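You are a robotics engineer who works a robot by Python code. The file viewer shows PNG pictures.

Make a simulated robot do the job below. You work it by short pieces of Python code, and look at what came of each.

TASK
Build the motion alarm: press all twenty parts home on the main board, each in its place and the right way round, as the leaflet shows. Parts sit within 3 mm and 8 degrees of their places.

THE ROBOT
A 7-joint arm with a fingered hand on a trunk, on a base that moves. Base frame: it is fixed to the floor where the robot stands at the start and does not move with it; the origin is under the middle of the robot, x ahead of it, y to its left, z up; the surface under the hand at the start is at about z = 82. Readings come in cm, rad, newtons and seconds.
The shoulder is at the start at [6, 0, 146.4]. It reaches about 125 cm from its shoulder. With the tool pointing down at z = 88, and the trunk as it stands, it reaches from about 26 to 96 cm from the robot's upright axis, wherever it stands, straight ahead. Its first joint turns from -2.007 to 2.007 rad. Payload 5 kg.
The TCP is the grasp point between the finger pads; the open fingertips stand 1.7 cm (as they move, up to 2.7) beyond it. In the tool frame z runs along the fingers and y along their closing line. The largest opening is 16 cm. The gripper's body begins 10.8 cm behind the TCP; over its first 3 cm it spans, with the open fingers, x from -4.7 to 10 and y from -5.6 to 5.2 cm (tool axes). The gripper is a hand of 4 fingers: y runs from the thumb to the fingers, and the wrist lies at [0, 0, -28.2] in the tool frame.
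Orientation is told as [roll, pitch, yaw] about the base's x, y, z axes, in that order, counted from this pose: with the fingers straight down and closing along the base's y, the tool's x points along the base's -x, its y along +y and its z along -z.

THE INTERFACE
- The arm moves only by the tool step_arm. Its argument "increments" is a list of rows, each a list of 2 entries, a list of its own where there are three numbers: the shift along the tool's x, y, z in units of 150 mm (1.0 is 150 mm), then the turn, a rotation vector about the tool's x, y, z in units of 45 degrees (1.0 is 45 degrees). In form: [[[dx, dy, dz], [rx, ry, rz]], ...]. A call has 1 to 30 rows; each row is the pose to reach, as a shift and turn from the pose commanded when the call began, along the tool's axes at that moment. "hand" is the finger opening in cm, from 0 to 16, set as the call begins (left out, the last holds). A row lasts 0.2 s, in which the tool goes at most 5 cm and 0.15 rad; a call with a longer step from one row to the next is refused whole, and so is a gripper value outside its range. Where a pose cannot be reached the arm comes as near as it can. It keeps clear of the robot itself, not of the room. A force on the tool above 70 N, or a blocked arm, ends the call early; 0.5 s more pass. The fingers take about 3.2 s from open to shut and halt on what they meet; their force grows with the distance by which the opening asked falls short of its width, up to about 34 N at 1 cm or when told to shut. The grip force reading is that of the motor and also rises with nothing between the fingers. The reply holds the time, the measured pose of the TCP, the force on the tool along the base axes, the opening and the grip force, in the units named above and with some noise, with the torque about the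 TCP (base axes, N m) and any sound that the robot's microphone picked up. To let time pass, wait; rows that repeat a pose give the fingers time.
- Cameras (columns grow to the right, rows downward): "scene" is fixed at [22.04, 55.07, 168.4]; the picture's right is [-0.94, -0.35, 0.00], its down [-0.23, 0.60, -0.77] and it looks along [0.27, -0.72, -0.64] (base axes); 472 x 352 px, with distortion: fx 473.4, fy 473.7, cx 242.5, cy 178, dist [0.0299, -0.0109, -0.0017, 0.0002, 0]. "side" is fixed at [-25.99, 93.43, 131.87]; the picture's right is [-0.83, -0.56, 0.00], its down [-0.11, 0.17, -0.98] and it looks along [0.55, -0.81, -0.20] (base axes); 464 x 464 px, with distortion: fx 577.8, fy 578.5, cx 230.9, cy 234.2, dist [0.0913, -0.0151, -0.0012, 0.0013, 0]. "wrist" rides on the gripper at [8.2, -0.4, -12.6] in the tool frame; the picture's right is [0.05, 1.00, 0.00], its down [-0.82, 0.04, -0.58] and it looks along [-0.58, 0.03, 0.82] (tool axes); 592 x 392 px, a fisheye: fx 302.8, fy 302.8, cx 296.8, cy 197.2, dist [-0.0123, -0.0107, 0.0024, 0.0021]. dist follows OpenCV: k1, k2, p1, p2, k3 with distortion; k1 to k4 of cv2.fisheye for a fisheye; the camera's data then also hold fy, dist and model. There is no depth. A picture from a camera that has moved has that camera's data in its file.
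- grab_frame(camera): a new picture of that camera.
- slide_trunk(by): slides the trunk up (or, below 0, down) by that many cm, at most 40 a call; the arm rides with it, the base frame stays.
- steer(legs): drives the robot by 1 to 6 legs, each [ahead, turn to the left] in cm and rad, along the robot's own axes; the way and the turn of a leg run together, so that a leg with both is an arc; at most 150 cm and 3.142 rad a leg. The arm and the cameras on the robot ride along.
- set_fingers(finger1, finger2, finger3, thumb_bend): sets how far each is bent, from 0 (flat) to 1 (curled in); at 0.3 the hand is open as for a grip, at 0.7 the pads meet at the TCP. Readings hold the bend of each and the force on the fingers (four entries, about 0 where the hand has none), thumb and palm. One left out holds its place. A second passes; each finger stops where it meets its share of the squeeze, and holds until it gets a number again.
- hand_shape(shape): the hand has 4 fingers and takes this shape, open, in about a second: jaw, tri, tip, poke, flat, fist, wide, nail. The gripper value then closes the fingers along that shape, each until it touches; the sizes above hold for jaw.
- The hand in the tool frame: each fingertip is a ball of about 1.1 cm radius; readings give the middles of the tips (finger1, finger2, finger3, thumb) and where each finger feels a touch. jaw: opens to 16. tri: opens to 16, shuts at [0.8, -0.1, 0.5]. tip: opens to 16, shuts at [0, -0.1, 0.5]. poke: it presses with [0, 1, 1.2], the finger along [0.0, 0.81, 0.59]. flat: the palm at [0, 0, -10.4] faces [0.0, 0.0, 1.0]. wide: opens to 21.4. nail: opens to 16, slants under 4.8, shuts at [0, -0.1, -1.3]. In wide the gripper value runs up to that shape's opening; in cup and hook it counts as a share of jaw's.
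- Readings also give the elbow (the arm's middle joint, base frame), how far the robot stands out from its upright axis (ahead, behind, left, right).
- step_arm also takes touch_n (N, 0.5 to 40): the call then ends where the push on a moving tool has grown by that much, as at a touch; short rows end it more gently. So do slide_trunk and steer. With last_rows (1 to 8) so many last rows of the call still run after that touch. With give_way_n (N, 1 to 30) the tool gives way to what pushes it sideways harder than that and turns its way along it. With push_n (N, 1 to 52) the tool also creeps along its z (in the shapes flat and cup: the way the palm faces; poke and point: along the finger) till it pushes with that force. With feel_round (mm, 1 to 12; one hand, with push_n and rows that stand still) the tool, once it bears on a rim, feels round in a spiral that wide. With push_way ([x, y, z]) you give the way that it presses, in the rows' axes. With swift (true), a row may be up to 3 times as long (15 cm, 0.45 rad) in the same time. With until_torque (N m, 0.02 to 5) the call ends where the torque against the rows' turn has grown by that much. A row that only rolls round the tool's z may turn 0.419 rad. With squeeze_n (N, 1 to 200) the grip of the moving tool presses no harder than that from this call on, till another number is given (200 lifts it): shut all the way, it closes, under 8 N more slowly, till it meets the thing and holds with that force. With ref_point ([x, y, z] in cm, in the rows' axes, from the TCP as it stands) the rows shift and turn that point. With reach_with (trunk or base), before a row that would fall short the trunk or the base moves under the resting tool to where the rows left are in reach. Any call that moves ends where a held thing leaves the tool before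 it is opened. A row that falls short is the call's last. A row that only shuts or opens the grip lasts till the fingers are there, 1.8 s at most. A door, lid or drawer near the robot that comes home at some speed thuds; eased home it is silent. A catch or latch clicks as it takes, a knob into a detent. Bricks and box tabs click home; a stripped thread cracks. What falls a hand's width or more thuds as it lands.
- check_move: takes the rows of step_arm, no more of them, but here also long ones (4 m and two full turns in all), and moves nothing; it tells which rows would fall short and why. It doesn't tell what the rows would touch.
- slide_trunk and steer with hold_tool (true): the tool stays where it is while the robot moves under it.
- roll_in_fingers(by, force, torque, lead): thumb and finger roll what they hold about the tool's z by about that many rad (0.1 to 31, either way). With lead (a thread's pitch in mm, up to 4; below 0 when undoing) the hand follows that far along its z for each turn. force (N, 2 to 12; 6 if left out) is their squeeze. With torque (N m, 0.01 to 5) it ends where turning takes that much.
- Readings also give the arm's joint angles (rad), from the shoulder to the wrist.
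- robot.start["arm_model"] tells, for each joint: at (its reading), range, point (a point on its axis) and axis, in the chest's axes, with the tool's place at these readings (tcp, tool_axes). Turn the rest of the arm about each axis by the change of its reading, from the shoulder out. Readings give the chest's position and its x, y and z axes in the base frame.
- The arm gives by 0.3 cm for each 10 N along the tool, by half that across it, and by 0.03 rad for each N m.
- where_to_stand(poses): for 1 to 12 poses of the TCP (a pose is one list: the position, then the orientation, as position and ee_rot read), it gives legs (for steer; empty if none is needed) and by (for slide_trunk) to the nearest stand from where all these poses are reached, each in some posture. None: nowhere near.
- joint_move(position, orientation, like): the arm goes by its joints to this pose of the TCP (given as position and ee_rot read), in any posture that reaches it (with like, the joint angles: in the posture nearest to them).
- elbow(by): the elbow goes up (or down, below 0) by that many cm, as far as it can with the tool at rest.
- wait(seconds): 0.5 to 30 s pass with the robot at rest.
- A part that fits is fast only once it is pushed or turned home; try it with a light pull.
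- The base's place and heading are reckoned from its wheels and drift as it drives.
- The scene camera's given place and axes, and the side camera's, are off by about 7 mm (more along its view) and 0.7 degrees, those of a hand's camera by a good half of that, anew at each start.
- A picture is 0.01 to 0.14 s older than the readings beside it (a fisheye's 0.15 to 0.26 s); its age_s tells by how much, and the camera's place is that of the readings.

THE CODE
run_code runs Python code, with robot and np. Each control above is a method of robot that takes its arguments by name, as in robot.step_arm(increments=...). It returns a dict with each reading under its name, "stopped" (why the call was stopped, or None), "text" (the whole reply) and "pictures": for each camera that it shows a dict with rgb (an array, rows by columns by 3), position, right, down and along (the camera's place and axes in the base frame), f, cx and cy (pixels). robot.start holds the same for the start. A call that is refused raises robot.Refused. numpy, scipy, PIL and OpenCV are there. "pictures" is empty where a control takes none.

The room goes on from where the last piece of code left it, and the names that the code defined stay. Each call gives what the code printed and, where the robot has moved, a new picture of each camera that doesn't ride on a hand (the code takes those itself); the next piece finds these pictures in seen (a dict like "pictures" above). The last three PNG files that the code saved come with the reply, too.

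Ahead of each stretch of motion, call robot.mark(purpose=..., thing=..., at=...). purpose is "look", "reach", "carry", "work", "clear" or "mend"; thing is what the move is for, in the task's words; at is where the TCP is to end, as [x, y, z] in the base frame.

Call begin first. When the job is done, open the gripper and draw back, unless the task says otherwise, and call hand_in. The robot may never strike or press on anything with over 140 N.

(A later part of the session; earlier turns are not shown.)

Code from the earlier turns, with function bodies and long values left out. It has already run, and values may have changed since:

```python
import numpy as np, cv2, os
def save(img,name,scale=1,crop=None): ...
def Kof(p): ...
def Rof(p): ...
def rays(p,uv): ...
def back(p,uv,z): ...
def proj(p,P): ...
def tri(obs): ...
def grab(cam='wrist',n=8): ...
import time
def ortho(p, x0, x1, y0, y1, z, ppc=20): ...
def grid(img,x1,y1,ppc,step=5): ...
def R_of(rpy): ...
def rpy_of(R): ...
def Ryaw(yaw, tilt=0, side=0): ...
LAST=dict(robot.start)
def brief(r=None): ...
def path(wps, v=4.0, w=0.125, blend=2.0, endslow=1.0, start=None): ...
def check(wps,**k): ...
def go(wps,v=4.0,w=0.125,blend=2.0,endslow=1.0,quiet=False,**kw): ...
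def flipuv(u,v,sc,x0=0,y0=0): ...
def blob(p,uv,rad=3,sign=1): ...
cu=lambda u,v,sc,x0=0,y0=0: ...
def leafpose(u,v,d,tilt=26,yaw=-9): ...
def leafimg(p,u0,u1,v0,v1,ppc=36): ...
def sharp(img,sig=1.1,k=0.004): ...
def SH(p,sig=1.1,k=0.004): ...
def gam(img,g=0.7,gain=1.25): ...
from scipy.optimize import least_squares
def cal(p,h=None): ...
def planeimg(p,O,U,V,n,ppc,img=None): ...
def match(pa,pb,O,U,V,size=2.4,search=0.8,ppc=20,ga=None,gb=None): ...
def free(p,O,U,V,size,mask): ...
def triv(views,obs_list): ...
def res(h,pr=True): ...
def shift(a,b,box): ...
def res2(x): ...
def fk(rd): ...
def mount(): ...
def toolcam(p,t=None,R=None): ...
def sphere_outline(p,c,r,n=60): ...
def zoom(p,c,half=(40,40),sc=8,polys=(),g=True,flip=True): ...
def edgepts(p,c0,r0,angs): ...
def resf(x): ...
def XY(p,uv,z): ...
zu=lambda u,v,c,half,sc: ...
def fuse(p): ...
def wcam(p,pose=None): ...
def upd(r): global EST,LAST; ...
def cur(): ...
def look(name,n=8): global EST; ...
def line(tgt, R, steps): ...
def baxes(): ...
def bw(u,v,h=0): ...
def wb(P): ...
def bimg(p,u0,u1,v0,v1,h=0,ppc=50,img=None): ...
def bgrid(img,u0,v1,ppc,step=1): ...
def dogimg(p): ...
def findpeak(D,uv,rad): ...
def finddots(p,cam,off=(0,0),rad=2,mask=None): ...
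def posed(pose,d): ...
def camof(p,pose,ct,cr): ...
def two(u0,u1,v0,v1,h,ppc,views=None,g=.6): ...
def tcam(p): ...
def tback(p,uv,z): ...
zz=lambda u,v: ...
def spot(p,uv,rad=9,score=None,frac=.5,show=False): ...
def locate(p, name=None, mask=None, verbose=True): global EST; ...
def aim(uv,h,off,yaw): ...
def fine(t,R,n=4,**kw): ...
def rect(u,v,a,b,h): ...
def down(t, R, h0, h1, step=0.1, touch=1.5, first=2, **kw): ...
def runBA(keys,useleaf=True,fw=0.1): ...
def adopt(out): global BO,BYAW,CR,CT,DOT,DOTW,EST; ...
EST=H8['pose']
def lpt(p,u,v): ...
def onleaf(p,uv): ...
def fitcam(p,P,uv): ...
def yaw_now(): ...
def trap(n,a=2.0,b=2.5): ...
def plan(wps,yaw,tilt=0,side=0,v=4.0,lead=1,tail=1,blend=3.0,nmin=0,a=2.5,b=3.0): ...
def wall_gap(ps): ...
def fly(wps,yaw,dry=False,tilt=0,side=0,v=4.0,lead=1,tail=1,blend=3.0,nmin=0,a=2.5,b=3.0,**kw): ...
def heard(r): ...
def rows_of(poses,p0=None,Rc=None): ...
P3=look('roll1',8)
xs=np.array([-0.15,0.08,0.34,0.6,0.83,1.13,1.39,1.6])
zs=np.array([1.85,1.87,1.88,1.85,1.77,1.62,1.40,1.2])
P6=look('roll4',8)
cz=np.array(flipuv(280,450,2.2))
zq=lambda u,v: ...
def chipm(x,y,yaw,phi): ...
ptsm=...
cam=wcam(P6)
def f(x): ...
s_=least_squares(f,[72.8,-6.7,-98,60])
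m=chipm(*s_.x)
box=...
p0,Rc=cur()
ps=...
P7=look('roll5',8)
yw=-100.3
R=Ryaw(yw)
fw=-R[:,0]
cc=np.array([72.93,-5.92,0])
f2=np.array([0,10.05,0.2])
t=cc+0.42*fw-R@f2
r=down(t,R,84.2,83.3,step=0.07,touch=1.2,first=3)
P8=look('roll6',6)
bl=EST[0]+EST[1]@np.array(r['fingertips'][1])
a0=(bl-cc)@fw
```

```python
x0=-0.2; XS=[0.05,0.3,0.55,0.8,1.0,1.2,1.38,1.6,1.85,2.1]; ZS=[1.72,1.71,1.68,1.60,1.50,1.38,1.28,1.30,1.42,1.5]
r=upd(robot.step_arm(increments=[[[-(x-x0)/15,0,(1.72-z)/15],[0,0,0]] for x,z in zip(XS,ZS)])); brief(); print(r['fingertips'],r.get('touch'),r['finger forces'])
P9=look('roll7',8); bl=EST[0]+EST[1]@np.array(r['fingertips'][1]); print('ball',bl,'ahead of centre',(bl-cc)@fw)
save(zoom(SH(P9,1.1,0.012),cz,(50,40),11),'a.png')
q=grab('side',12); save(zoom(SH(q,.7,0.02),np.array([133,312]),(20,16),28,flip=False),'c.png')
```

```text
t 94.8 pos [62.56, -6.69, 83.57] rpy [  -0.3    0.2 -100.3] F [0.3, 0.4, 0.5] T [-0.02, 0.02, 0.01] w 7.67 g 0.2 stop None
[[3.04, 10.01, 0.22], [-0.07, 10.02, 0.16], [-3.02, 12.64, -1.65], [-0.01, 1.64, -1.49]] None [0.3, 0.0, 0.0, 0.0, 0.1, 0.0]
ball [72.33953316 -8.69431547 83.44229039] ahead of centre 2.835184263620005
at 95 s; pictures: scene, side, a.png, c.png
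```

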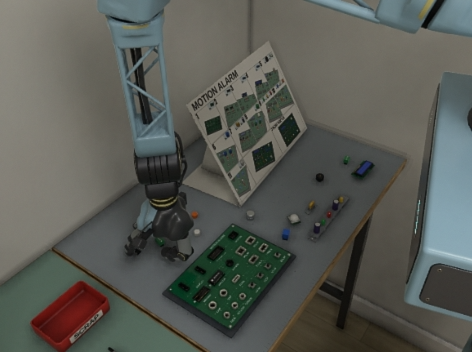

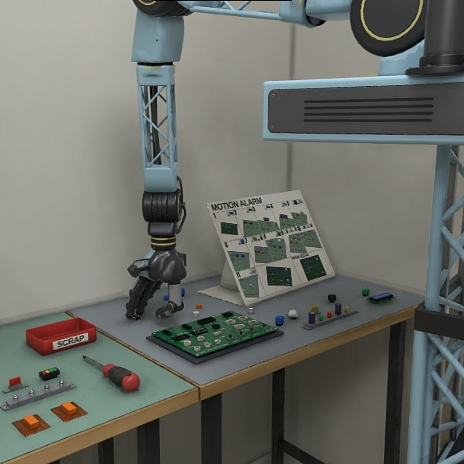

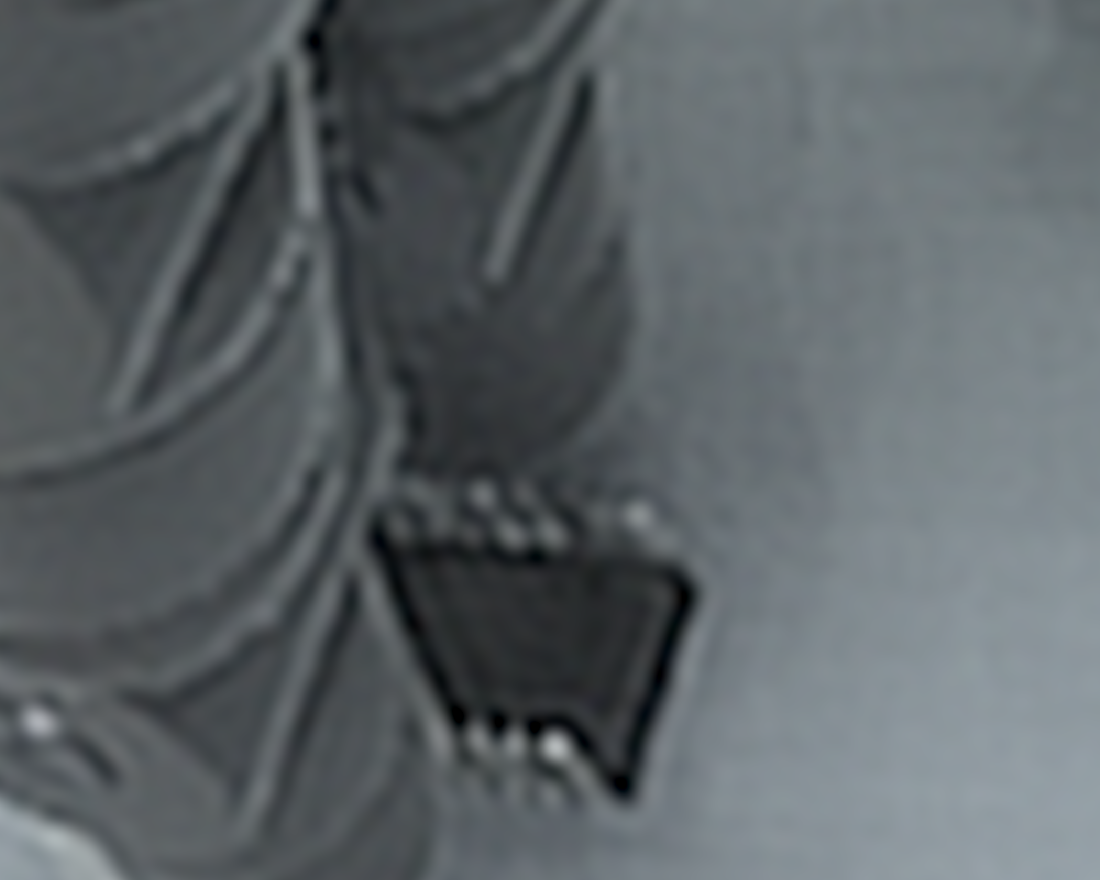

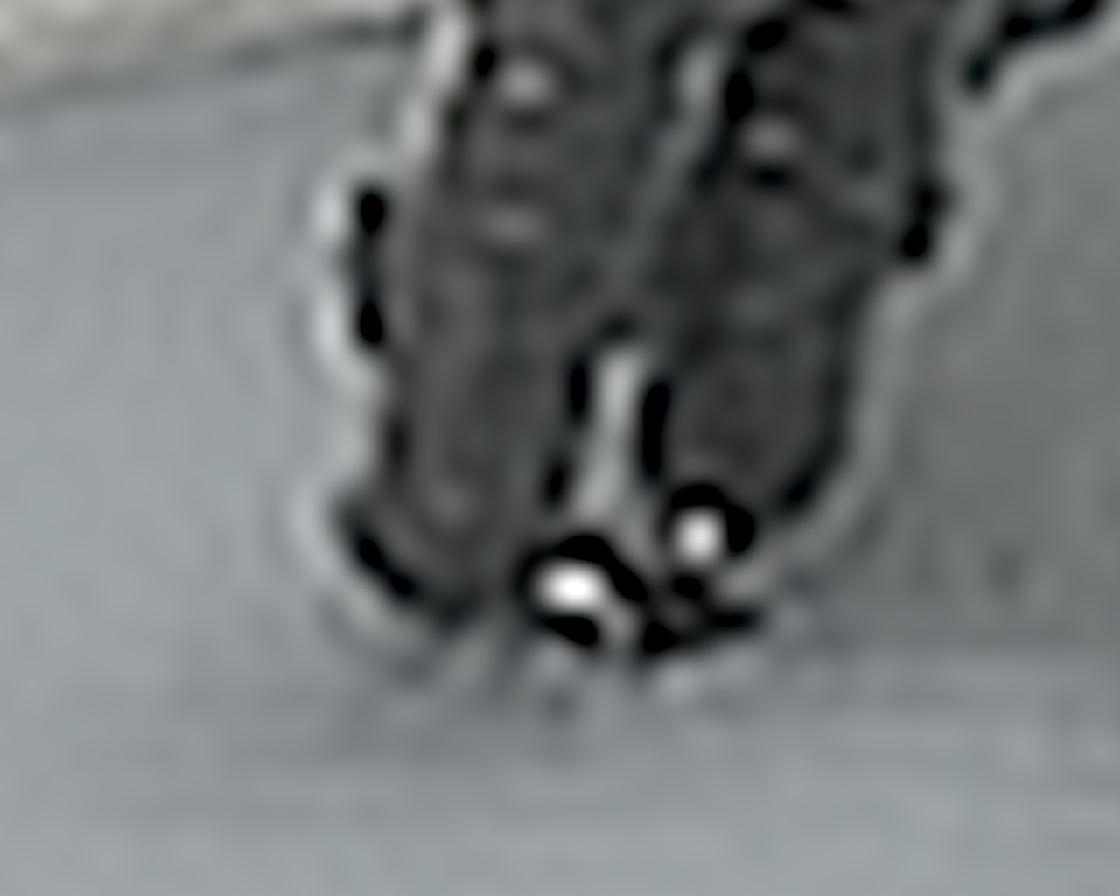

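```python
src='''
import numpy as np
def sim(P,path,T,dt=2.5e-4,log=None):
    # units: cm, N, s. path(t)-> x2,z2,pitch arrays (leading ball centre, pitch>0: follower lower). Chip starts with its leading bottom edge at x=0
    N=len(P['muf']); W=1.34; H=0.85; m=4e-5; g=981.; hc=P['hc']; I=m*(W*W+H*H)/12
    x=np.full(N,-W/2); z=hc.copy(); th=np.zeros(N); vx=np.zeros(N); vz=np.zeros(N); om=np.zeros(N)
    st=np.zeros((6,N)); dx=np.zeros(N); dz=np.zeros(N); kt=40.; kb=20.; 
    cor=[(-W/2,0),(W/2,0),(W/2,H),(-W/2,H)]
    bx0,bz0,bp0=path(0.); f1=[bx0+0*x,bz0+0*x,bp0+0*x]; f2=[a.copy() for a in f1]; prev=None; fmax=np.zeros(N); thmax=np.zeros(N)
    for i in range(int(T/dt)):
        t=i*dt
        if i%8==0: cmd=path(t)
        for k in range(3): f1[k]+=(cmd[k]-f1[k])*dt/0.08; f2[k]+=(f1[k]-f2[k])*dt/0.08
        c=np.cos(th); s=np.sin(th)   # th>0 rolls forward (clockwise)
        Fx=np.zeros(N); Fz=-m*g+np.zeros(N); M=np.zeros(N)
        for k,(a,b) in enumerate(cor):
            b=b-hc; rx=a*c+b*s; rz=-a*s+b*c; pen=-(z+rz); ux=vx+om*rz; uz=vz-om*rx
            fn=np.maximum(0,kt*pen-0.012*uz)*(pen>0); st[k]+=ux*dt; lim=P['mut']*fn
            ft=-kt*st[k]-0.012*ux; ft2=np.clip(ft,-lim,lim); st[k]=np.where(ft2!=ft,-ft2/kt,st[k])
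            Fx+=ft2; Fz+=fn; M+=rz*ft2-rx*fn
        b2=(f2[0]+dx,f2[1]+dz); b1=(b2[0]-3*np.cos(f2[2]),b2[1]-3*np.sin(f2[2])+P['up1'])
        if prev is None: prev=(b2,b1)
        HX=np.zeros(N); HZ=np.zeros(N)
        for k,(B,Bp) in enumerate(zip((b2,b1),prev)):
            bvx=(B[0]-Bp[0])/dt; bvz=(B[1]-Bp[1])/dt
            px=B[0]-x; pz=B[1]-z; la=px*c-pz*s; lb=px*s+pz*c
            qa=np.clip(la,-W/2,W/2); qb=np.clip(lb,-hc,H-hc); da=la-qa; db=lb-qb; d=np.hypot(da,db)+1e-9
            nx=(da*c+db*s)/d; nz=(-da*s+db*c)/d; rx=qa*c+qb*s; rz=-qa*s+qb*c; pen=1.0-d
            ux=vx+om*rz-bvx; uz=vz-om*rx-bvz; un=ux*nx+uz*nz; ut=ux*nz-uz*nx
            fn=np.maximum(0,kb*pen+0.008*un)*(pen>0); st[4+k]+=ut*dt-st[4+k]*dt*P['creep']; lim=P['muf']*fn
            ft=-kb*st[4+k]-0.008*ut; ft2=np.clip(ft,-lim,lim); st[4+k]=np.where(ft2!=ft,-ft2/kb,st[4+k])
            fx=-fn*nx+ft2*nz; fz=-fn*nz-ft2*nx
            Fx+=fx; Fz+=fz; M+=rz*fx-rx*fz; HX-=fx; HZ-=fz; fmax=np.maximum(fmax,fn)
            HZ+=np.maximum(0,1.0-B[1])*kb
        prev=(b2,b1)
        dx+=(HX*0.04-dx)*dt/0.08; dz+=(HZ*0.05-dz)*dt/0.08
        vx+=Fx/m*dt; vz+=Fz/m*dt; om+=M/I*dt; x+=vx*dt; z+=vz*dt; th+=om*dt; thmax=np.maximum(thmax,th)
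    return x,np.degrees(th),np.degrees(thmax),fmax
'''
exec(src)
def mkpath(K,off=(0,0),pre=0.4):
    K=np.asarray(K,float)   # (N or 1, rows, 3)
    if K.ndim==2: K=K[None]
    def path(t):
        if t<pre: a=K[:,0]; return a[:,0]+off[0],a[:,1]+off[1]+0.25*max(0,1-t/0.15),a[:,2]
        u=min((t-pre)/0.2,K.shape[1]-1-1e-9); i=int(u); f=u-i; a=K[:,i]*(1-f)+K[:,i+1]*f
        return a[:,0]+off[0],a[:,1]+off[1],a[:,2]
    return path,pre+0.2*(K.shape[1]-1)+0.7
import itertools
gridp=np.array(list(itertools.product([.3,.5,.8,1.2],[.25,.35,.5,.7,1.0],[.25,.42],[0,3,15])))
P={'muf':gridp[:,0],'mut':gridp[:,1],'hc':gridp[:,2],'creep':gridp[:,3],'up1':np.full(len(gridp),5.)}
t0=time.time()
K2=[(-0.11,1.76,0)]+[(x,np.interp(x,xs,zs)-0.14-0.09-0.08*(x+.11),0) for x in np.linspace(-0.11,1.0,7)[1:]]
o2=sim(P,*mkpath(K2))
P['up1']=np.full(len(gridp),0.05)
K3=[(-0.2,1.70,0)]+[(x,z,0) for x,z in zip(XS,ZS)]
o3=sim(P,*mkpath(K3)); print(time.time()-t0)
for i,g_ in enumerate(gridp):
    if g_[2]==.42 or g_[3]==3: print(g_,'try2 x %.2f th %.0f max %.0f f %.1f'%(o2[0][i]+.67,o2[1][i],o2[2][i],o2[3][i]),'| try3 x %.2f th %.0f max %.0f f %.1f'%(o3[0][i]+.67,o3[1][i],o3[2][i],o3[3][i]))
```

```text
7.413271903991699
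[0.3  0.25 0.25 3.  ] try2 x -0.89 th -0 max 47 f 1.8 | try3 x 1.15 th 0 max 35 f 1.2
[0.3  0.25 0.42 0.  ] try2 x -1.28 th 0 max 60 f 1.8 | try3 x 1.15 th 0 max 36 f 1.2
[0.3  0.25 0.42 3.  ] try2 x -1.25 th -0 max 59 f 1.8 | try3 x 1.15 th 0 max 36 f 1.2
[ 0.3   0.25  0.42 15.  ] try2 x -1.25 th -0 max 59 f 1.8 | try3 x 1.15 th 0 max 36 f 1.2
[0.3  0.35 0.25 3.  ] try2 x -0.53 th 0 max 48 f 1.8 | try3 x 1.15 th 0 max 39 f 1.2
[0.3  0.35 0.42 0.  ] try2 x -0.71 th 0 max 54 f 1.8 | try3 x 1.15 th 0 max 40 f 1.2
[0.3  0.35 0.42 3.  ] try2 x -0.71 th 0 max 54 f 1.8 | try3 x 1.15 th 0 max 40 f 1.2
[ 0.3   0.35  0.42 15.  ] try2 x -0.72 th 0 max 54 f 1.8 | try3 x 1.15 th 0 max 40 f 1.2
[0.3  0.5  0.25 3.  ] try2 x 0.32 th 44 max 44 f 1.8 | try3 x 0.96 th 94 max 94 f 1.2
[0.3  0.5  0.42 0.  ] try2 x 0.46 th 43 max 43 f 1.8 | try3 x 1.13 th 94 max 94 f 1.2
[0.3  0.5  0.42 3.  ] try2 x 0.18 th 38 max 49 f 1.8 | try3 x 1.13 th 94 max 94 f 1.2
[ 0.3   0.5   0.42 15.  ] try2 x -0.23 th 0 max 48 f 1.8 | try3 x 1.13 th 94 max 94 f 1.2
[0.3  0.7  0.25 3.  ] try2 x 0.33 th 42 max 43 f 1.8 | try3 x 0.96 th 94 max 94 f 1.2
[0.3  0.7  0.42 0.  ] try2 x 0.46 th 43 max 43 f 1.8 | try3 x 1.13 th 94 max 94 f 1.2
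[0.3  0.7  0.42 3.  ] try2 x 0.44 th 43 max 43 f 1.8 | try3 x 1.13 th 94 max 94 f 1.2
[ 0.3   0.7   0.42 15.  ] try2 x 0.40 th 39 max 42 f 1.8 | try3 x 1.13 th 94 max 94 f 1.2
[0.3  1.   0.25 3.  ] try2 x 0.33 th 42 max 43 f 1.8 | try3 x 0.96 th 94 max 94 f 1.2
[0.3  1.   0.42 0.  ] try2 x 0.46 th 43 max 43 f 1.8 | try3 x 1.13 th 94 max 94 f 1.2
[0.3  1.   0.42 3.  ] try2 x 0.44 th 43 max 43 f 1.8 | try3 x 1.13 th 94 max 94 f 1.2
[ 0.3   1.    0.42 15.  ] try2 x 0.40 th 39 max 42 f 1.8 | try3 x 1.13 th 94 max 94 f 1.2
[0.5  0.25 0.25 3.  ] try2 x -1.15 th -0 max 65 f 2.0 | try3 x 1.15 th 0 max 45 f 1.4
[0.5  0.25 0.42 0.  ] try2 x -0.67 th 90 max 91 f 2.0 | try3 x 1.15 th 0 max 48 f 1.4
[0.5  0.25 0.42 3.  ] try2 x -0.68 th 90 max 91 f 2.0 | try3 x 1.15 th 0 max 48 f 1.4
[ 0.5   0.25  0.42 15.  ] try2 x -0.50 th 90 max 91 f 1.8 | try3 x 1.15 th 0 max 48 f 1.2
[0.5  0.35 0.25 3.  ] try2 x -0.58 th -0 max 60 f 2.0 | try3 x 1.15 th 0 max 49 f 1.4
[0.5  0.35 0.42 0.  ] try2 x 0.03 th 90 max 90 f 2.0 | try3 x 1.15 th 0 max 51 f 1.4
[0.5  0.35 0.42 3.  ] try2 x -0.04 th 90 max 90 f 2.0 | try3 x 1.15 th 0 max 51 f 1.4
[ 0.5   0.35  0.42 15.  ] try2 x 0.29 th 85 max 85 f 1.8 | try3 x 1.15 th 0 max 51 f 1.2
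[0.5  0.5  0.25 3.  ] try2 x 0.38 th 47 max 48 f 2.0 | try3 x 0.97 th 93 max 93 f 1.4
[0.5  0.5  0.42 0.  ] try2 x 0.52 th 48 max 48 f 2.0 | try3 x 1.13 th 94 max 94 f 1.4
[0.5  0.5  0.42 3.  ] try2 x 0.50 th 47 max 48 f 2.0 | try3 x 1.13 th 94 max 94 f 1.4
[ 0.5   0.5   0.42 15.  ] try2 x 0.37 th 53 max 53 f 1.8 | try3 x 1.13 th 94 max 94 f 1.2
[0.5  0.7  0.25 3.  ] try2 x 0.38 th 47 max 48 f 2.0 | try3 x 0.96 th 93 max 93 f 1.4
[0.5  0.7  0.42 0.  ] try2 x 0.52 th 48 max 48 f 2.0 | try3 x 1.13 th 94 max 94 f 1.4
[0.5  0.7  0.42 3.  ] try2 x 0.50 th 47 max 48 f 2.0 | try3 x 1.13 th 94 max 94 f 1.4
[ 0.5   0.7   0.42 15.  ] try2 x 0.41 th 40 max 44 f 1.8 | try3 x 1.13 th 94 max 94 f 1.2
[0.5  1.   0.25 3.  ] try2 x 0.38 th 47 max 48 f 2.0 | try3 x 0.96 th 94 max 94 f 1.4
[0.5  1.   0.42 0.  ] try2 x 0.52 th 48 max 48 f 2.0 | try3 x 1.13 th 94 max 94 f 1.4
[0.5  1.   0.42 3.  ] try2 x 0.50 th 47 max 48 f 2.0 | try3 x 1.13 th 94 max 94 f 1.4
[ 0.5   1.    0.42 15.  ] try2 x 0.41 th 40 max 44 f 1.8 | try3 x 1.13 th 94 max 94 f 1.2
[0.8  0.25 0.25 3.  ] try2 x -1.87 th 0 max 97 f 2.1 | try3 x 1.00 th 90 max 90 f 1.6
[0.8  0.25 0.42 0.  ] try2 x -1.74 th 90 max 105 f 2.3 | try3 x 1.17 th 90 max 91 f 1.7
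[0.8  0.25 0.42 3.  ] try2 x -1.70 th 90 max 106 f 2.1 | try3 x 1.17 th 90 max 91 f 1.6
[ 0.8   0.25  0.42 15.  ] try2 x -0.50 th 90 max 93 f 1.8 | try3 x 1.17 th 90 max 91 f 1.2
[0.8  0.35 0.25 3.  ] try2 x 0.44 th 52 max 54 f 2.1 | try3 x 1.00 th 90 max 90 f 1.6
[0.8  0.35 0.42 0.  ] try2 x 0.61 th 55 max 55 f 2.3 | try3 x 0.99 th 111 max 111 f 1.7
[0.8  0.35 0.42 3.  ] try2 x 0.57 th 52 max 54 f 2.1 | try3 x 0.99 th 111 max 111 f 1.6
[ 0.8   0.35  0.42 15.  ] try2 x 0.14 th 90 max 90 f 1.8 | try3 x 0.99 th 111 max 111 f 1.2
[0.8  0.5  0.25 3.  ] try2 x 0.44 th 52 max 54 f 2.1 | try3 x 0.97 th 92 max 92 f 1.6
[0.8  0.5  0.42 0.  ] try2 x 0.61 th 55 max 55 f 2.3 | try3 x 1.13 th 93 max 93 f 1.7
[0.8  0.5  0.42 3.  ] try2 x 0.57 th 52 max 54 f 2.1 | try3 x 1.13 th 93 max 93 f 1.6
[ 0.8   0.5   0.42 15.  ] try2 x 0.37 th 53 max 53 f 1.8 | try3 x 1.13 th 94 max 94 f 1.2
[0.8  0.7  0.25 3.  ] try2 x 0.44 th 52 max 54 f 2.1 | try3 x 0.96 th 93 max 93 f 1.6
[0.8  0.7  0.42 0.  ] try2 x 0.61 th 55 max 55 f 2.3 | try3 x 1.13 th 93 max 93 f 1.7
[0.8  0.7  0.42 3.  ] try2 x 0.57 th 52 max 54 f 2.1 | try3 x 1.13 th 93 max 93 f 1.6
[ 0.8   0.7   0.42 15.  ] try2 x 0.41 th 40 max 44 f 1.8 | try3 x 1.13 th 94 max 94 f 1.2
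[0.8  1.   0.25 3.  ] try2 x 0.44 th 52 max 54 f 2.1 | try3 x 0.96 th 93 max 93 f 1.6
[0.8  1.   0.42 0.  ] try2 x 0.61 th 55 max 55 f 2.3 | try3 x 1.13 th 93 max 93 f 1.7
[0.8  1.   0.42 3.  ] try2 x 0.57 th 52 max 54 f 2.1 | try3 x 1.13 th 93 max 93 f 1.6
[ 0.8   1.    0.42 15.  ] try2 x 0.41 th 40 max 44 f 1.8 | try3 x 1.13 th 94 max 94 f 1.2
[1.2  0.25 0.25 3.  ] try2 x -4.41 th 0 max 97 f 2.1 | try3 x 1.00 th 90 max 99 f 1.8
[1.2  0.25 0.42 0.  ] try2 x 0.69 th 61 max 61 f 2.6 | try3 x 1.01 th 107 max 107 f 2.2
[1.2  0.25 0.42 3.  ] try2 x -4.04 th 90 max 97 f 2.1 | try3 x 1.01 th 107 max 107 f 1.8
[ 1.2   0.25  0.42 15.  ] try2 x -0.48 th 90 max 93 f 1.8 | try3 x 1.01 th 107 max 107 f 1.2
[1.2  0.35 0.25 3.  ] try2 x 0.44 th 52 max 54 f 2.1 | try3 x 1.00 th 90 max 97 f 1.8
[1.2  0.35 0.42 0.  ] try2 x 0.69 th 61 max 61 f 2.6 | try3 x 1.00 th 107 max 107 f 2.2
[1.2  0.35 0.42 3.  ] try2 x 0.58 th 52 max 55 f 2.1 | try3 x 1.00 th 108 max 108 f 1.8
[ 1.2   0.35  0.42 15.  ] try2 x 0.13 th 90 max 90 f 1.8 | try3 x 1.00 th 110 max 110 f 1.2
[1.2  0.5  0.25 3.  ] try2 x 0.44 th 52 max 54 f 2.1 | try3 x 0.97 th 92 max 92 f 1.8
[1.2  0.5  0.42 0.  ] try2 x 0.69 th 61 max 61 f 2.6 | try3 x 1.10 th 97 max 97 f 2.2
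[1.2  0.5  0.42 3.  ] try2 x 0.58 th 52 max 55 f 2.1 | try3 x 1.09 th 97 max 97 f 1.8
[ 1.2   0.5   0.42 15.  ] try2 x 0.37 th 53 max 53 f 1.8 | try3 x 1.13 th 94 max 94 f 1.2
[1.2  0.7  0.25 3.  ] try2 x 0.44 th 52 max 54 f 2.1 | try3 x 0.96 th 93 max 93 f 1.8
[1.2  0.7  0.42 0.  ] try2 x 0.69 th 61 max 61 f 2.6 | try3 x 1.13 th 93 max 93 f 2.2
[1.2  0.7  0.42 3.  ] try2 x 0.58 th 52 max 55 f 2.1 | try3 x 1.13 th 93 max 93 f 1.8
[ 1.2   0.7   0.42 15.  ] try2 x 0.41 th 40 max 44 f 1.8 | try3 x 1.13 th 94 max 94 f 1.2
[1.2  1.   0.25 3.  ] try2 x 0.44 th 52 max 54 f 2.1 | try3 x 0.96 th 93 max 93 f 1.8
[1.2  1.   0.42 0.  ] try2 x 0.69 th 61 max 61 f 2.6 | try3 x 1.13 th 93 max 93 f 2.2
[1.2  1.   0.42 3.  ] try2 x 0.58 th 52 max 55 f 2.1 | try3 x 1.13 th 93 max 93 f 1.8
[ 1.2   1.    0.42 15.  ] try2 x 0.41 th 40 max 44 f 1.8 | try3 x 1.13 th 94 max 94 f 1.2
at 95 s; pictures: none, as the robot has not moved
```

```python
src2=src.replace("qa=np.clip(la,-W/2,W/2); qb=np.clip(lb,-hc,H-hc); da","qa=np.clip(la,-W/2+P['ins'],W/2-P['ins']); qb=np.clip(lb,-hc,H-hc); qa2=np.clip(la,-W/2,W/2); qb2=np.clip(lb,-hc,0.42-hc); w2=np.hypot(la-qa2,lb-qb2)<np.hypot(la-qa,lb-qb); qa=np.where(w2,qa2,qa); qb=np.where(w2,qb2,qb); da")
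src2=src2.replace("cor=[(-W/2,0),(W/2,0),(W/2,H),(-W/2,H)]","cor=[(-W/2,0),(W/2,0),(W/2-P['ins'],H),(-W/2+P['ins'],H)]")
src2=src2.replace("M+=rz*fx-rx*fz; HX","M+=rz*fx-rx*fz-np.clip(om*0.004,-P['mur']*fn,P['mur']*fn); HX")
exec(src2)
rng=np.random.default_rng(0); N=4000
P={'muf':rng.uniform(.2,1.3,N),'mut':rng.uniform(.2,.9,N),'hc':rng.uniform(.22,.43,N),'creep':rng.uniform(0,1,N)**2*30,'ins':rng.uniform(0,.25,N)*(rng.random(N)<.7),'mur':rng.uniform(0,.2,N)*(rng.random(N)<.5),'up1':np.full(N,5.)}
off=lambda n:(rng.normal(0,.08,n),rng.normal(0,.05,n))
t0=time.time()
o2=sim(P,*mkpath(K2,off(N))); ok2=(o2[1]>15)&(o2[1]<43)&(o2[0]+.67<0.45)
P['up1']=np.full(N,.05); o3=sim(P,*mkpath(K3,off(N))); ok3=abs(o3[1])<8
P['up1']=np.full(N,5.); K1=[(-0.2+0.1*i,1.74-0.01*i,0) for i in range(13)]; o1=sim(P,*mkpath(K1,off(N))); ok1=(abs(o1[1])<8)&(abs(o1[0]+.67)<.2)
ok=ok1&ok2&ok3; print(time.time()-t0,ok1.sum(),ok2.sum(),ok3.sum(),ok.sum(),(ok1&ok3).sum())
for k in P: print(k,np.percentile(P[k][ok],[5,25,50,75,95]).round(2) if ok.sum() else '',np.percentile(P[k][ok1&ok3],[5,25,50,75,95]).round(2))
```

```text
75.9089081287384 2162 780 766 79 573
muf [0.22 0.26 0.34 0.42 0.55] [0.21 0.27 0.36 0.48 0.69]
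mut [0.44 0.58 0.69 0.79 0.87] [0.22 0.3  0.39 0.6  0.84]
hc [0.23 0.27 0.32 0.36 0.42] [0.23 0.27 0.32 0.38 0.42]
creep [ 0.09  4.62  9.12 16.56 28.57] [ 0.06  3.25 10.99 18.86 28.39]
ins [0.   0.   0.01 0.1  0.18] [0.   0.   0.1  0.19 0.24]
mur [0.   0.   0.   0.07 0.18] [0.   0.   0.01 0.1  0.18]
up1 [5. 5. 5. 5. 5.] [5. 5. 5. 5. 5.]
at 95 s; pictures: none, as the robot has not moved
```

```python
idx=np.r_[np.nonzero(ok)[0],rng.choice(np.nonzero(ok1&ok3)[0],80,replace=False)]; PS={k:v[idx] for k,v in P.items()}; PS['up1']=np.zeros(len(idx))
def mk(th):
    # th: p0, x1,z1,p1 (hand-over), x2,z2,p2, x3,z3,p3
    p0,x1,z1,p1,x2,z2,p2,x3,z3,p3=th
    kn=np.array([(-0.2,1.72,p0),(0.5,1.70,p0),(x1,z1,p1),(x2,z2,p2),(x3,z3,p3)])
    u=np.array([0,.5,1,1.5,2,2.5,3,3.5,4]); return np.stack([np.interp(u,range(5),kn[:,k]) for k in range(3)],1)
def evalu(TH,ns=24,sx=.1,sz=.06):
    ii=rng.choice(len(idx),ns); n=len(TH); Pp={k:np.tile(v[ii],n) for k,v in PS.items()}; Pp['up1']=np.tile(rng.normal(0,.06,ns),n)
    K=np.repeat(np.array([mk(t) for t in TH]),ns,0); o=sim(Pp,*mkpath(K,(np.tile(rng.normal(0,sx,ns),n),np.tile(rng.normal(0,sz,ns),n))))
    return ((o[1]>72)&(o[1]<200)).reshape(n,ns).mean(1),o[3].reshape(n,ns).max(1),o
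mu=np.array([.17,1.05,1.48,.15,1.4,1.42,.05,1.9,1.6,0]); sd=np.array([.06,.15,.12,.06,.2,.2,.1,.25,.25,.12])
t0=time.time()
for it in range(6):
    TH=mu+sd*rng.normal(size=(120,10)); TH[0]=mu; sc_,fm,_=evalu(TH); J=sc_-0.02*np.maximum(0,fm-6); el=np.argsort(-J)[:18]
    print(it,'mean path',sc_[0].round(2),'elite',sc_[el].mean().round(2),fm[el].mean().round(1),mu.round(2)); mu=TH[el].mean(0); sd=.5*sd+.5*TH[el].std(0)
sc_,fm,o=evalu(mu[None],600); print(sc_,fm,mu.round(2),sd.round(2),np.histogram(o[1],[-200,10,72,100,130,200,400])[0],time.time()-t0)
```

```text
0 mean path 0.67 elite 0.69 4.3 [0.17 1.05 1.48 0.15 1.4  1.42 0.05 1.9  1.6  0.  ]
1 mean path 0.88 elite 0.9 4.3 [0.16 0.97 1.4  0.16 1.43 1.31 0.03 1.95 1.45 0.  ]
2 mean path 0.83 elite 0.83 4.3 [0.13 0.94 1.29 0.16 1.46 1.25 0.01 1.98 1.42 0.02]
3 mean path 0.92 elite 0.92 2.8 [0.17 0.99 1.23 0.19 1.47 1.2  0.02 1.97 1.4  0.02]
4 mean path 0.71 elite 0.71 4.1 [ 0.16  0.95  1.24  0.19  1.57  1.18  0.01  2.    1.31 -0.03]
5 mean path 0.83 elite 0.84 3.4 [0.15 0.97 1.24 0.18 1.58 1.17 0.01 1.98 1.23 0.05]
[0.84166667] [5.83436513] [0.16 0.98 1.23 0.19 1.6  1.18 0.01 2.02 1.25 0.06] [0.04 0.11 0.11 0.03 0.14 0.14 0.06 0.15 0.2  0.07] [ 71  24 415  90   0   0] 108.25087261199951
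at 95 s; pictures: none, as the robot has not moved
```

```python
def fitflat(p,pts,x0):
    cam=wcam(p); f=lambda x:(proj(cam,[chipm(*x,0)(*a) for a,_ in pts])-np.array([zq(*b) for _,b in pts])).ravel()
    s_=least_squares(f,x0); return s_.x
ref=[((-1.78,0,0),(845,480)),((-1.78,1.32,0),(770,672)),((-1.65,1.36,.85),(712,620)),((-1.65,-.04,.85),(790,397))]
e3_=fitflat(P3,ref,[72.8,-6.6,-100]); print('P3 E',e3_,'(was taken as)',np.array([72.83,-5.97])+0.66*fw[:2])
e9=fitflat(P9,[((-1.78,0,0),(703,590)),((-1.78,1.32,0),(628,805)),((-1.65,1.36,.85),(557,745)),((-1.65,-.04,.85),(640,513))],[72.8,-8,-100]); print(e9)
im=grid(gam(ortho(wcam(SH(P9,1.1,.01)),70,76,-10,-4,82.3,110),.7,1.2),76,-4,110,1); save(im,'a.png')
```

```text
P3 E [  72.9017715    -6.70680051 -101.92631759] (was taken as) [72.71199054 -6.61936413]
[  73.09771008   -8.01805517 -101.71457236]
at 95 s; pictures: a.png
```

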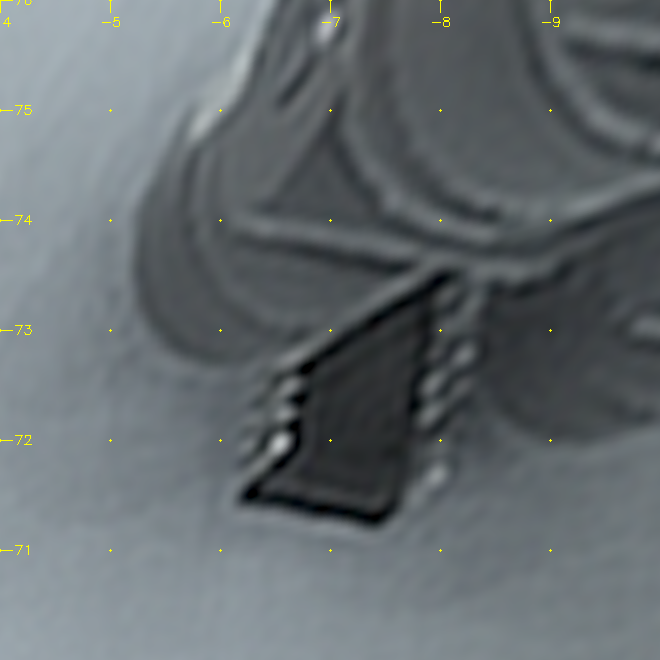

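```python
yw=-100.3; fw=-Ryaw(yw)[:,0]; cc=np.array([73.03,-7.28,0]); f2=np.array([0,10.0,0.2])
def bpose(x,z,p):   # ball2 at x ahead of the leading edge, z over the table, pitch p (rad)
    R=Ryaw(yw,np.degrees(p)); return cc+(0.66+x)*fw+[0,0,81.88+z]-R@f2,R
p0,Rc=cur(); xb=(p0+Rc@f2-cc)@fw-0.66
ps=[bpose(xb,2.0,0),bpose(xb*.8,2.45,.04),bpose(xb*.4,2.55,.1),bpose(-.1,2.45,.15),bpose(-.2,2.25,.16)]+[bpose(-.2,z,.16) for z in np.arange(2.1,1.4,-0.07)]
r=upd(robot.step_arm(increments=rows_of(ps),touch_n=1.2)); brief(); print(r['fingertips'],r.get('touch'),r['finger forces'])
P10=look('roll8',8); bl=EST[0]+EST[1]@np.array(r['fingertips'][1]); b1=EST[0]+EST[1]@np.array(r['fingertips'][0]); print('ball x,z',(bl-cc)@fw-.66,bl[2]-81.88,'follower z',b1[2]-81.88)
cam=wcam(P10); m=chipm(*(cc+.66*fw)[:2],yw,0)
box=[m(a,s,h) for a,s,h in [(-1.78,0,0),(-1.78,1.32,0),(-1.78,1.32,.85),(-1.78,0,.85),(-1.78,0,0),(1.78,0,0),(1.78,1.32,0),(1.78,1.32,.85),(-1.78,1.32,.85),(-1.78,1.32,0),(1.78,1.32,0)]]
save(zoom(SH(P10,1.1,0.012),cz,(50,40),11,[(proj(cam,box),1),sphere_outline(cam,bl,1.0)]),'a.png')
```

```text
t 98.4 pos [63.03, -5.72, 83.81] rpy [   0.6   -8.9 -100.6] F [0.1, -0.4, 2.6] T [-0.06, -0.24, -0.03] w 7.71 g 0.9 stop stopped in row 15: the force on the tool changed by as much as was asked; the commanded pose now lies on the row's line, as far along as the tool got
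[[2.92, 10.03, 0.16], [-0.03, 10.02, 0.27], [-3.02, 12.64, -1.65], [-0.01, 1.64, -1.49]] [None, [0.12, 9.92, 1.0], None, None] [0.0, 2.4, 0.0, 0.1, 0.0, 0.0]
ball x,z -0.20727780532605167 1.8107105493755142 follower z 1.4570585188731116
at 98 s; pictures: scene, side, a.png
```

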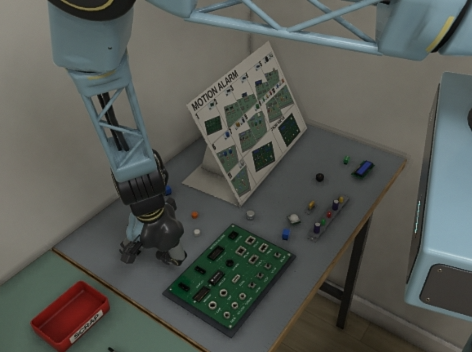

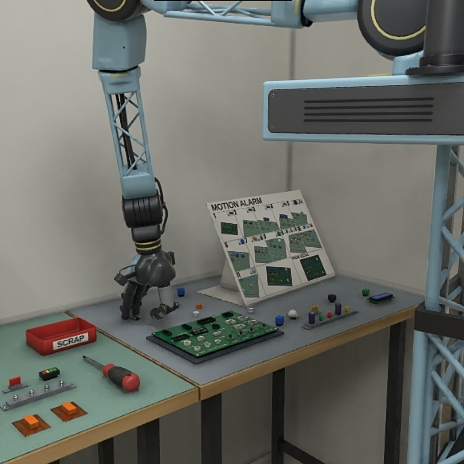

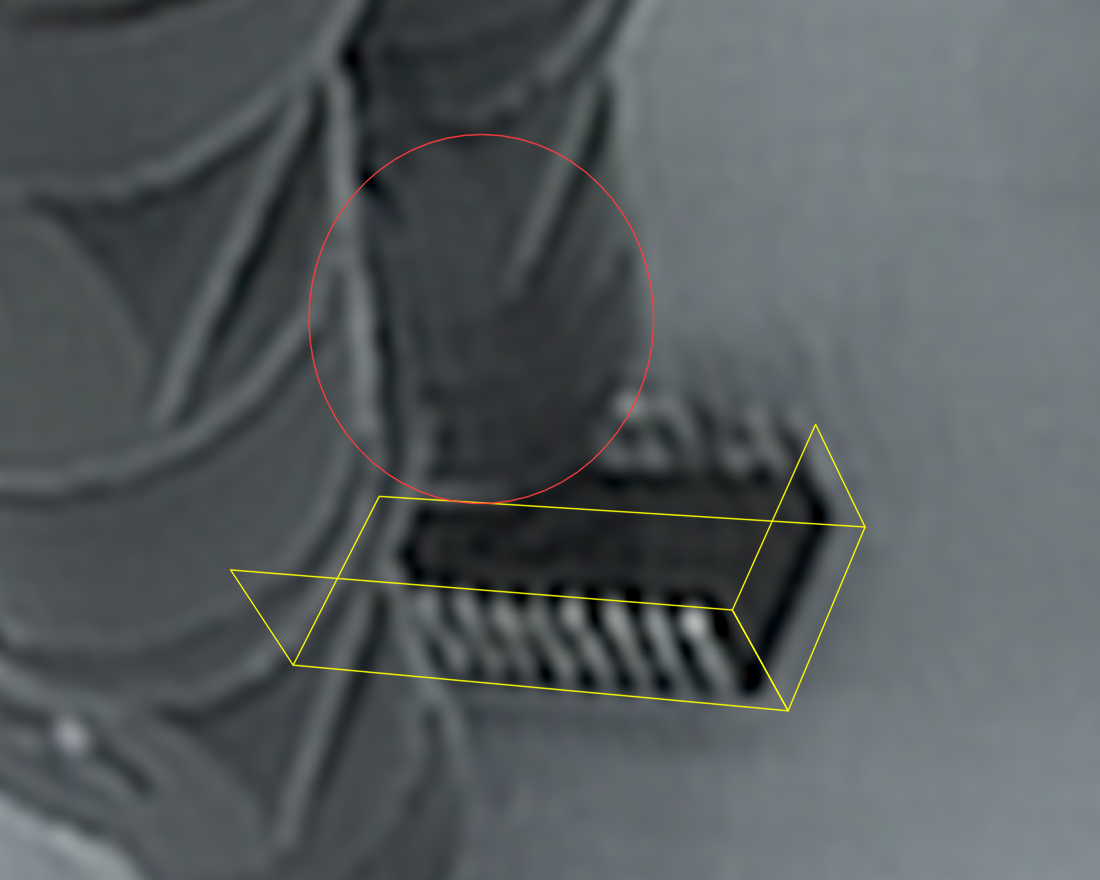

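```python
KK=mk([0.16,0.98,1.25,0.19,1.6,1.19,0.01,2.02,1.27,0.05])[1:]
base=bpose(-0.207,1.70,0.155)
r=upd(robot.step_arm(increments=rows_of([bpose(x,z,p+0.035) for x,z,p in KK],*base))); brief(); print(r['fingertips'],r.get('touch'),r['finger forces'])
P11=look('roll9',8); bl=EST[0]+EST[1]@np.array(r['fingertips'][1]); b1=EST[0]+EST[1]@np.array(r['fingertips'][0]); print('ball x,z',(bl-cc)@fw-.66,bl[2]-81.88,'follower z',b1[2]-81.88)
save(zoom(SH(P11,1.1,0.012),cz,(50,40),11),'a.png')
```

```text
t 100.5 pos [62.87, -8.1, 83.43] rpy [   0.5   -5.  -100.3] F [-0.8, 0.5, 2.7] T [0.04, -0.17, -0.01] w 7.5 g 1.5 stop None
[[3.04, 9.73, 0.27], [-0.03, 10.25, 0.02], [-3.02, 12.64, -1.65], [-0.09, 1.58, -1.6]] [[2.75, 9.9, 0.86], [0.81, 10.09, 0.58], None, None] [2.2, 1.0, 0.0, 0.0, 0.0, 0.1]
ball x,z 2.0590963764963144 1.5932050948724026 follower z 1.0694358449833885
at 101 s; pictures: scene, side, a.png
```

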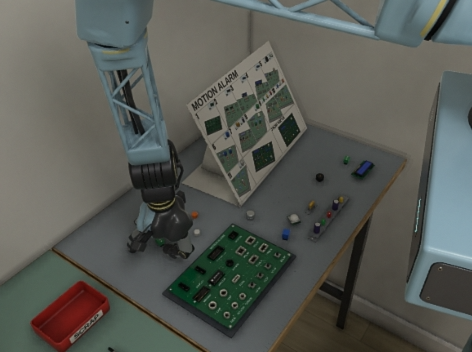

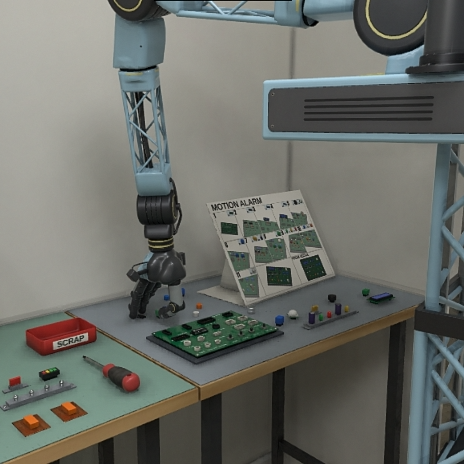

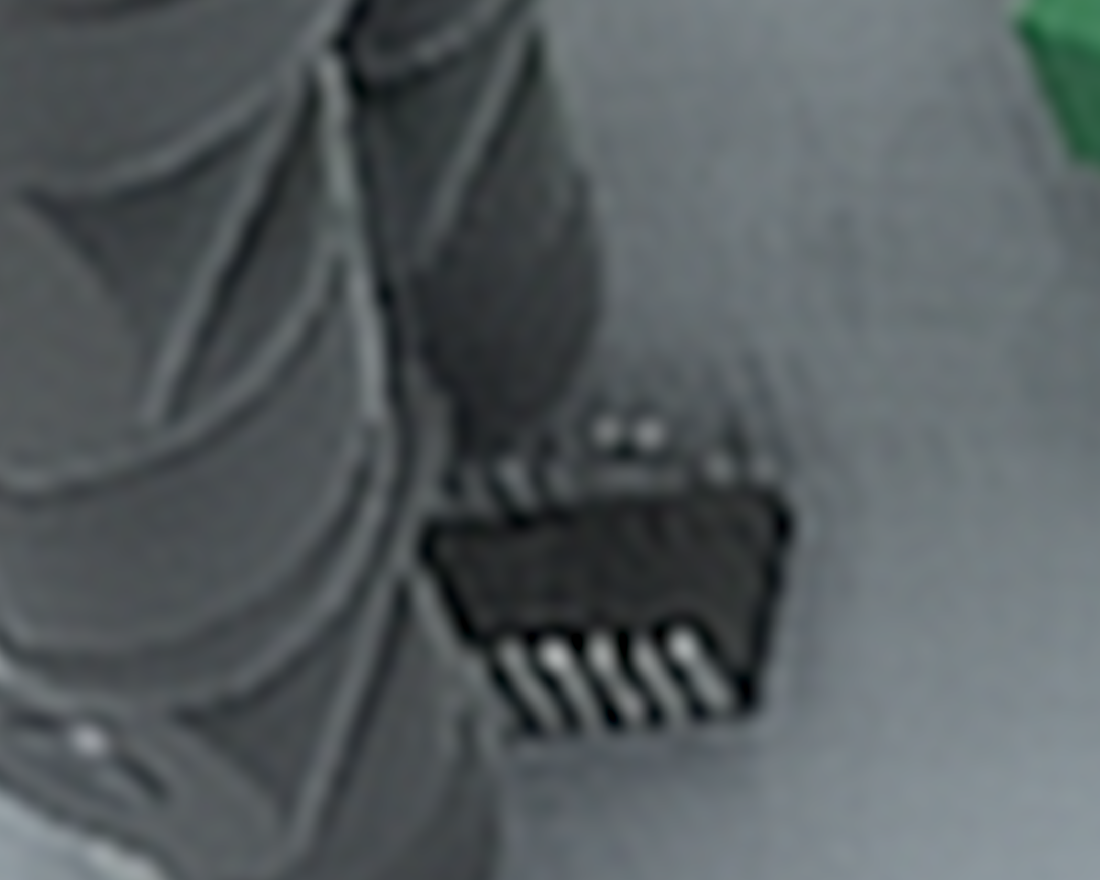

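```python
p0,Rc=cur()
r=upd(robot.step_arm(increments=rows_of([(p0+[0,0,z]-fw*b_,Rc) for z,b_ in((.3,0),(.7,0),(1.0,.2),(1.1,.45))]))); brief(); print(r['fingertips'])
P12=look('roll10',10)
save(zoom(SH(P12,1.1,0.012),cz,(50,40),11),'a.png')
save(grid(gam(ortho(wcam(SH(P12,1.1,.01)),70,76,-12,-6,82.3,110),.7,1.2),76,-6,110,1),'b.png')
```

```text
t 101.7 pos [62.68, -8.07, 83.7] rpy [   0.2   -5.  -100.2] F [-0.2, 0.7, -0.2] T [0.03, -0.01, -0.01] w 7.69 g 0.2 stop stopped in row 3: the held thing left the tool; the commanded pose is now the measured one
[[2.94, 10.11, 0.16], [0.02, 9.98, 0.16], [-3.02, 12.64, -1.65], [-0.09, 1.58, -1.6]]
at 102 s; pictures: scene, side, a.png, b.png
```

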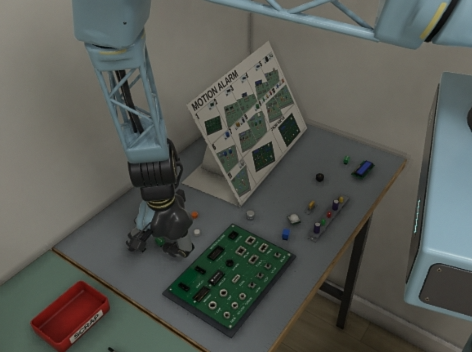

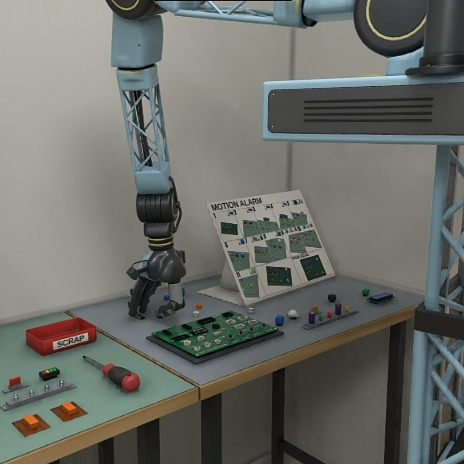

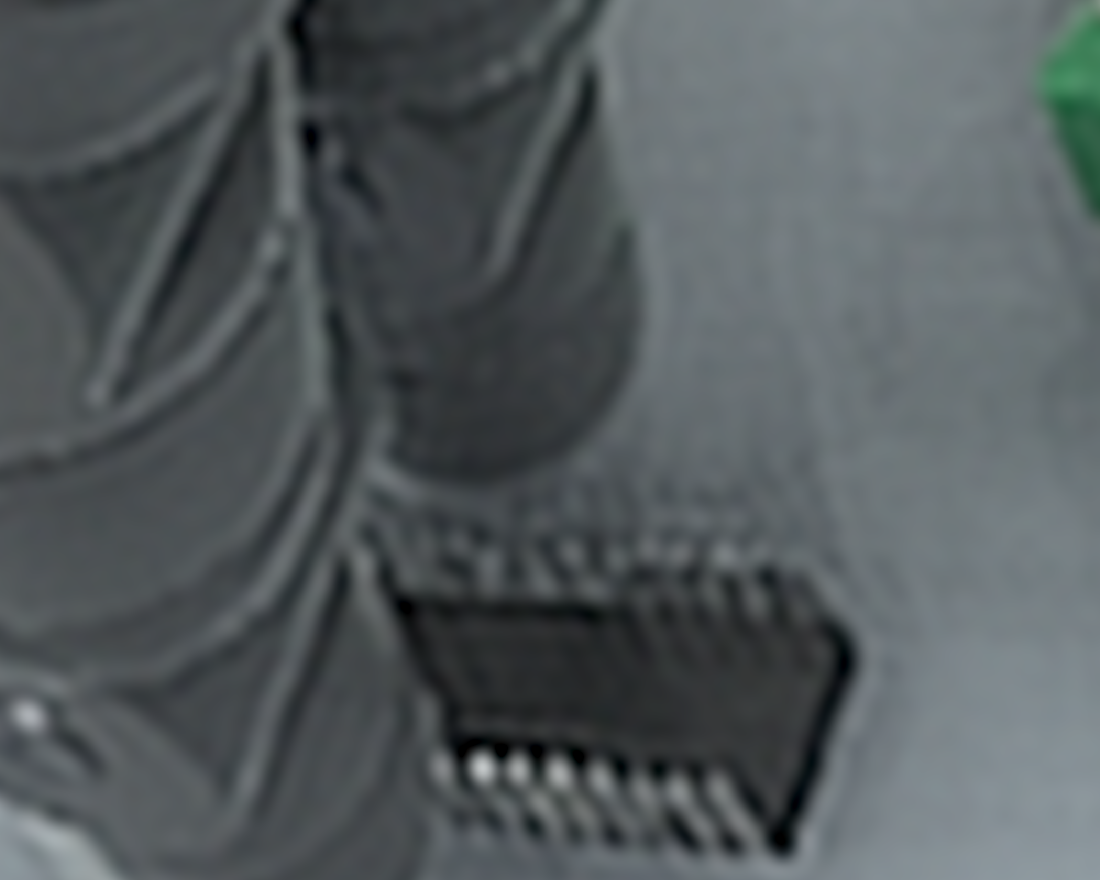

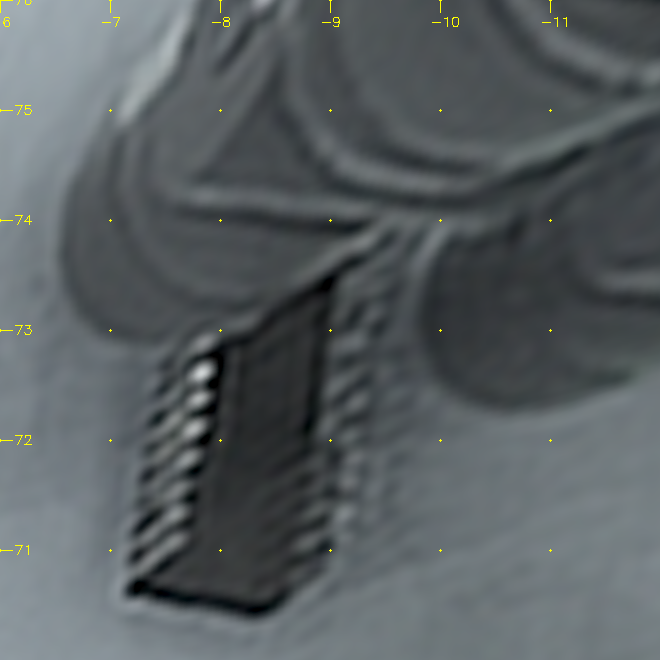

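```python
cc=np.array([72.17,-8.28,0]); f2=np.array([0,10.0,0.18])
p0,Rc=cur(); b0=p0+Rc@f2; xb=(b0-cc)@fw-0.66; print(xb,b0[2]-81.88)
ps=[bpose(xb,2.15,.09),bpose(xb*.8,2.5,.09),bpose(xb*.4,2.55,.1),bpose(-.1,2.45,.1),bpose(-.15,2.25,.1)]+[bpose(-.15,z,.1) for z in np.arange(2.1,1.4,-0.07)]
r=upd(robot.step_arm(increments=rows_of(ps),touch_n=1.5)); brief()
def state(nm):
    global bl,b1
    r=LAST; print(r['fingertips'][:2],r.get('touch'),r['finger forces'])
    p=look(nm,8); bl=EST[0]+EST[1]@np.array(r['fingertips'][1]); b1=EST[0]+EST[1]@np.array(r['fingertips'][0]); print('ball x,z %.2f %.2f follower x,z %.2f %.2f'%((bl-cc)@fw-.66,bl[2]-81.88,(b1-cc)@fw-.66,b1[2]-81.88))
    cam=wcam(p); pl=[]
    for ph,ci in((0,1),(30,2),(60,3)):
        m=chipm(*(cc+.66*fw)[:2],yw,ph); pl.append((proj(cam,[m(-1.78,s,h) for s,h in[(0,0),(1.32,0),(1.32,.85),(0,.85),(0,0)]]),ci))
    return zoom(SH(p,1.1,0.012),cz+[-8,-8],(32,30),11,pl)
i1=state('roll11')
assert r['stopped']
r=upd(robot.step_arm(increments=[[[0,0,0.12/15],[0,0,0]]]+rows_of([bpose(-.15+dx,1.7-dz,.1) for dx,dz in((.2,.17),(.42,.2),(.65,.24))],*bpose(-.15,1.7,.1)))); brief()
i2=state('roll12')
save(np.hstack([i1,i2]),'a.png')
```

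```text
0.8466095538559396 1.7631959932964207
t 105.3 pos [62.36, -7.01, 83.76] rpy [   0.5   -5.8 -100.4] F [-0.2, -0.1, 0.3] T [-0.02, -0.03, -0.01] w 7.68 g 0.4 stop stopped in row 15: the force on the tool changed by as much as was asked; the commanded pose now lies on the row's line, as far along as the tool got
[[2.94, 10.11, 0.16], [-0.01, 10.27, 0.01]] [None, [0.11, 10.19, 0.97], None, None] [0.0, 0.4, 0.0, 0.1, 0.0, 0.0]
ball x,z -0.11 1.98 follower x,z -3.03 1.53
t 106.6 pos [62.19, -7.52, 83.54] rpy [   0.5   -5.6 -100.2] F [-0.1, 0.4, 0.4] T [0.01, -0.03, -0.04] w 7.68 g 0.2 stop None
[[2.94, 10.11, 0.16], [-0.05, 10.51, -0.09]] [None, [0.38, 10.48, 0.73], None, None] [0.0, 0.4, 0.1, 0.0, 0.1, 0.1]
ball x,z 0.50 1.86 follower x,z -2.45 1.32
at 107 s; pictures: scene, side, a.png
```

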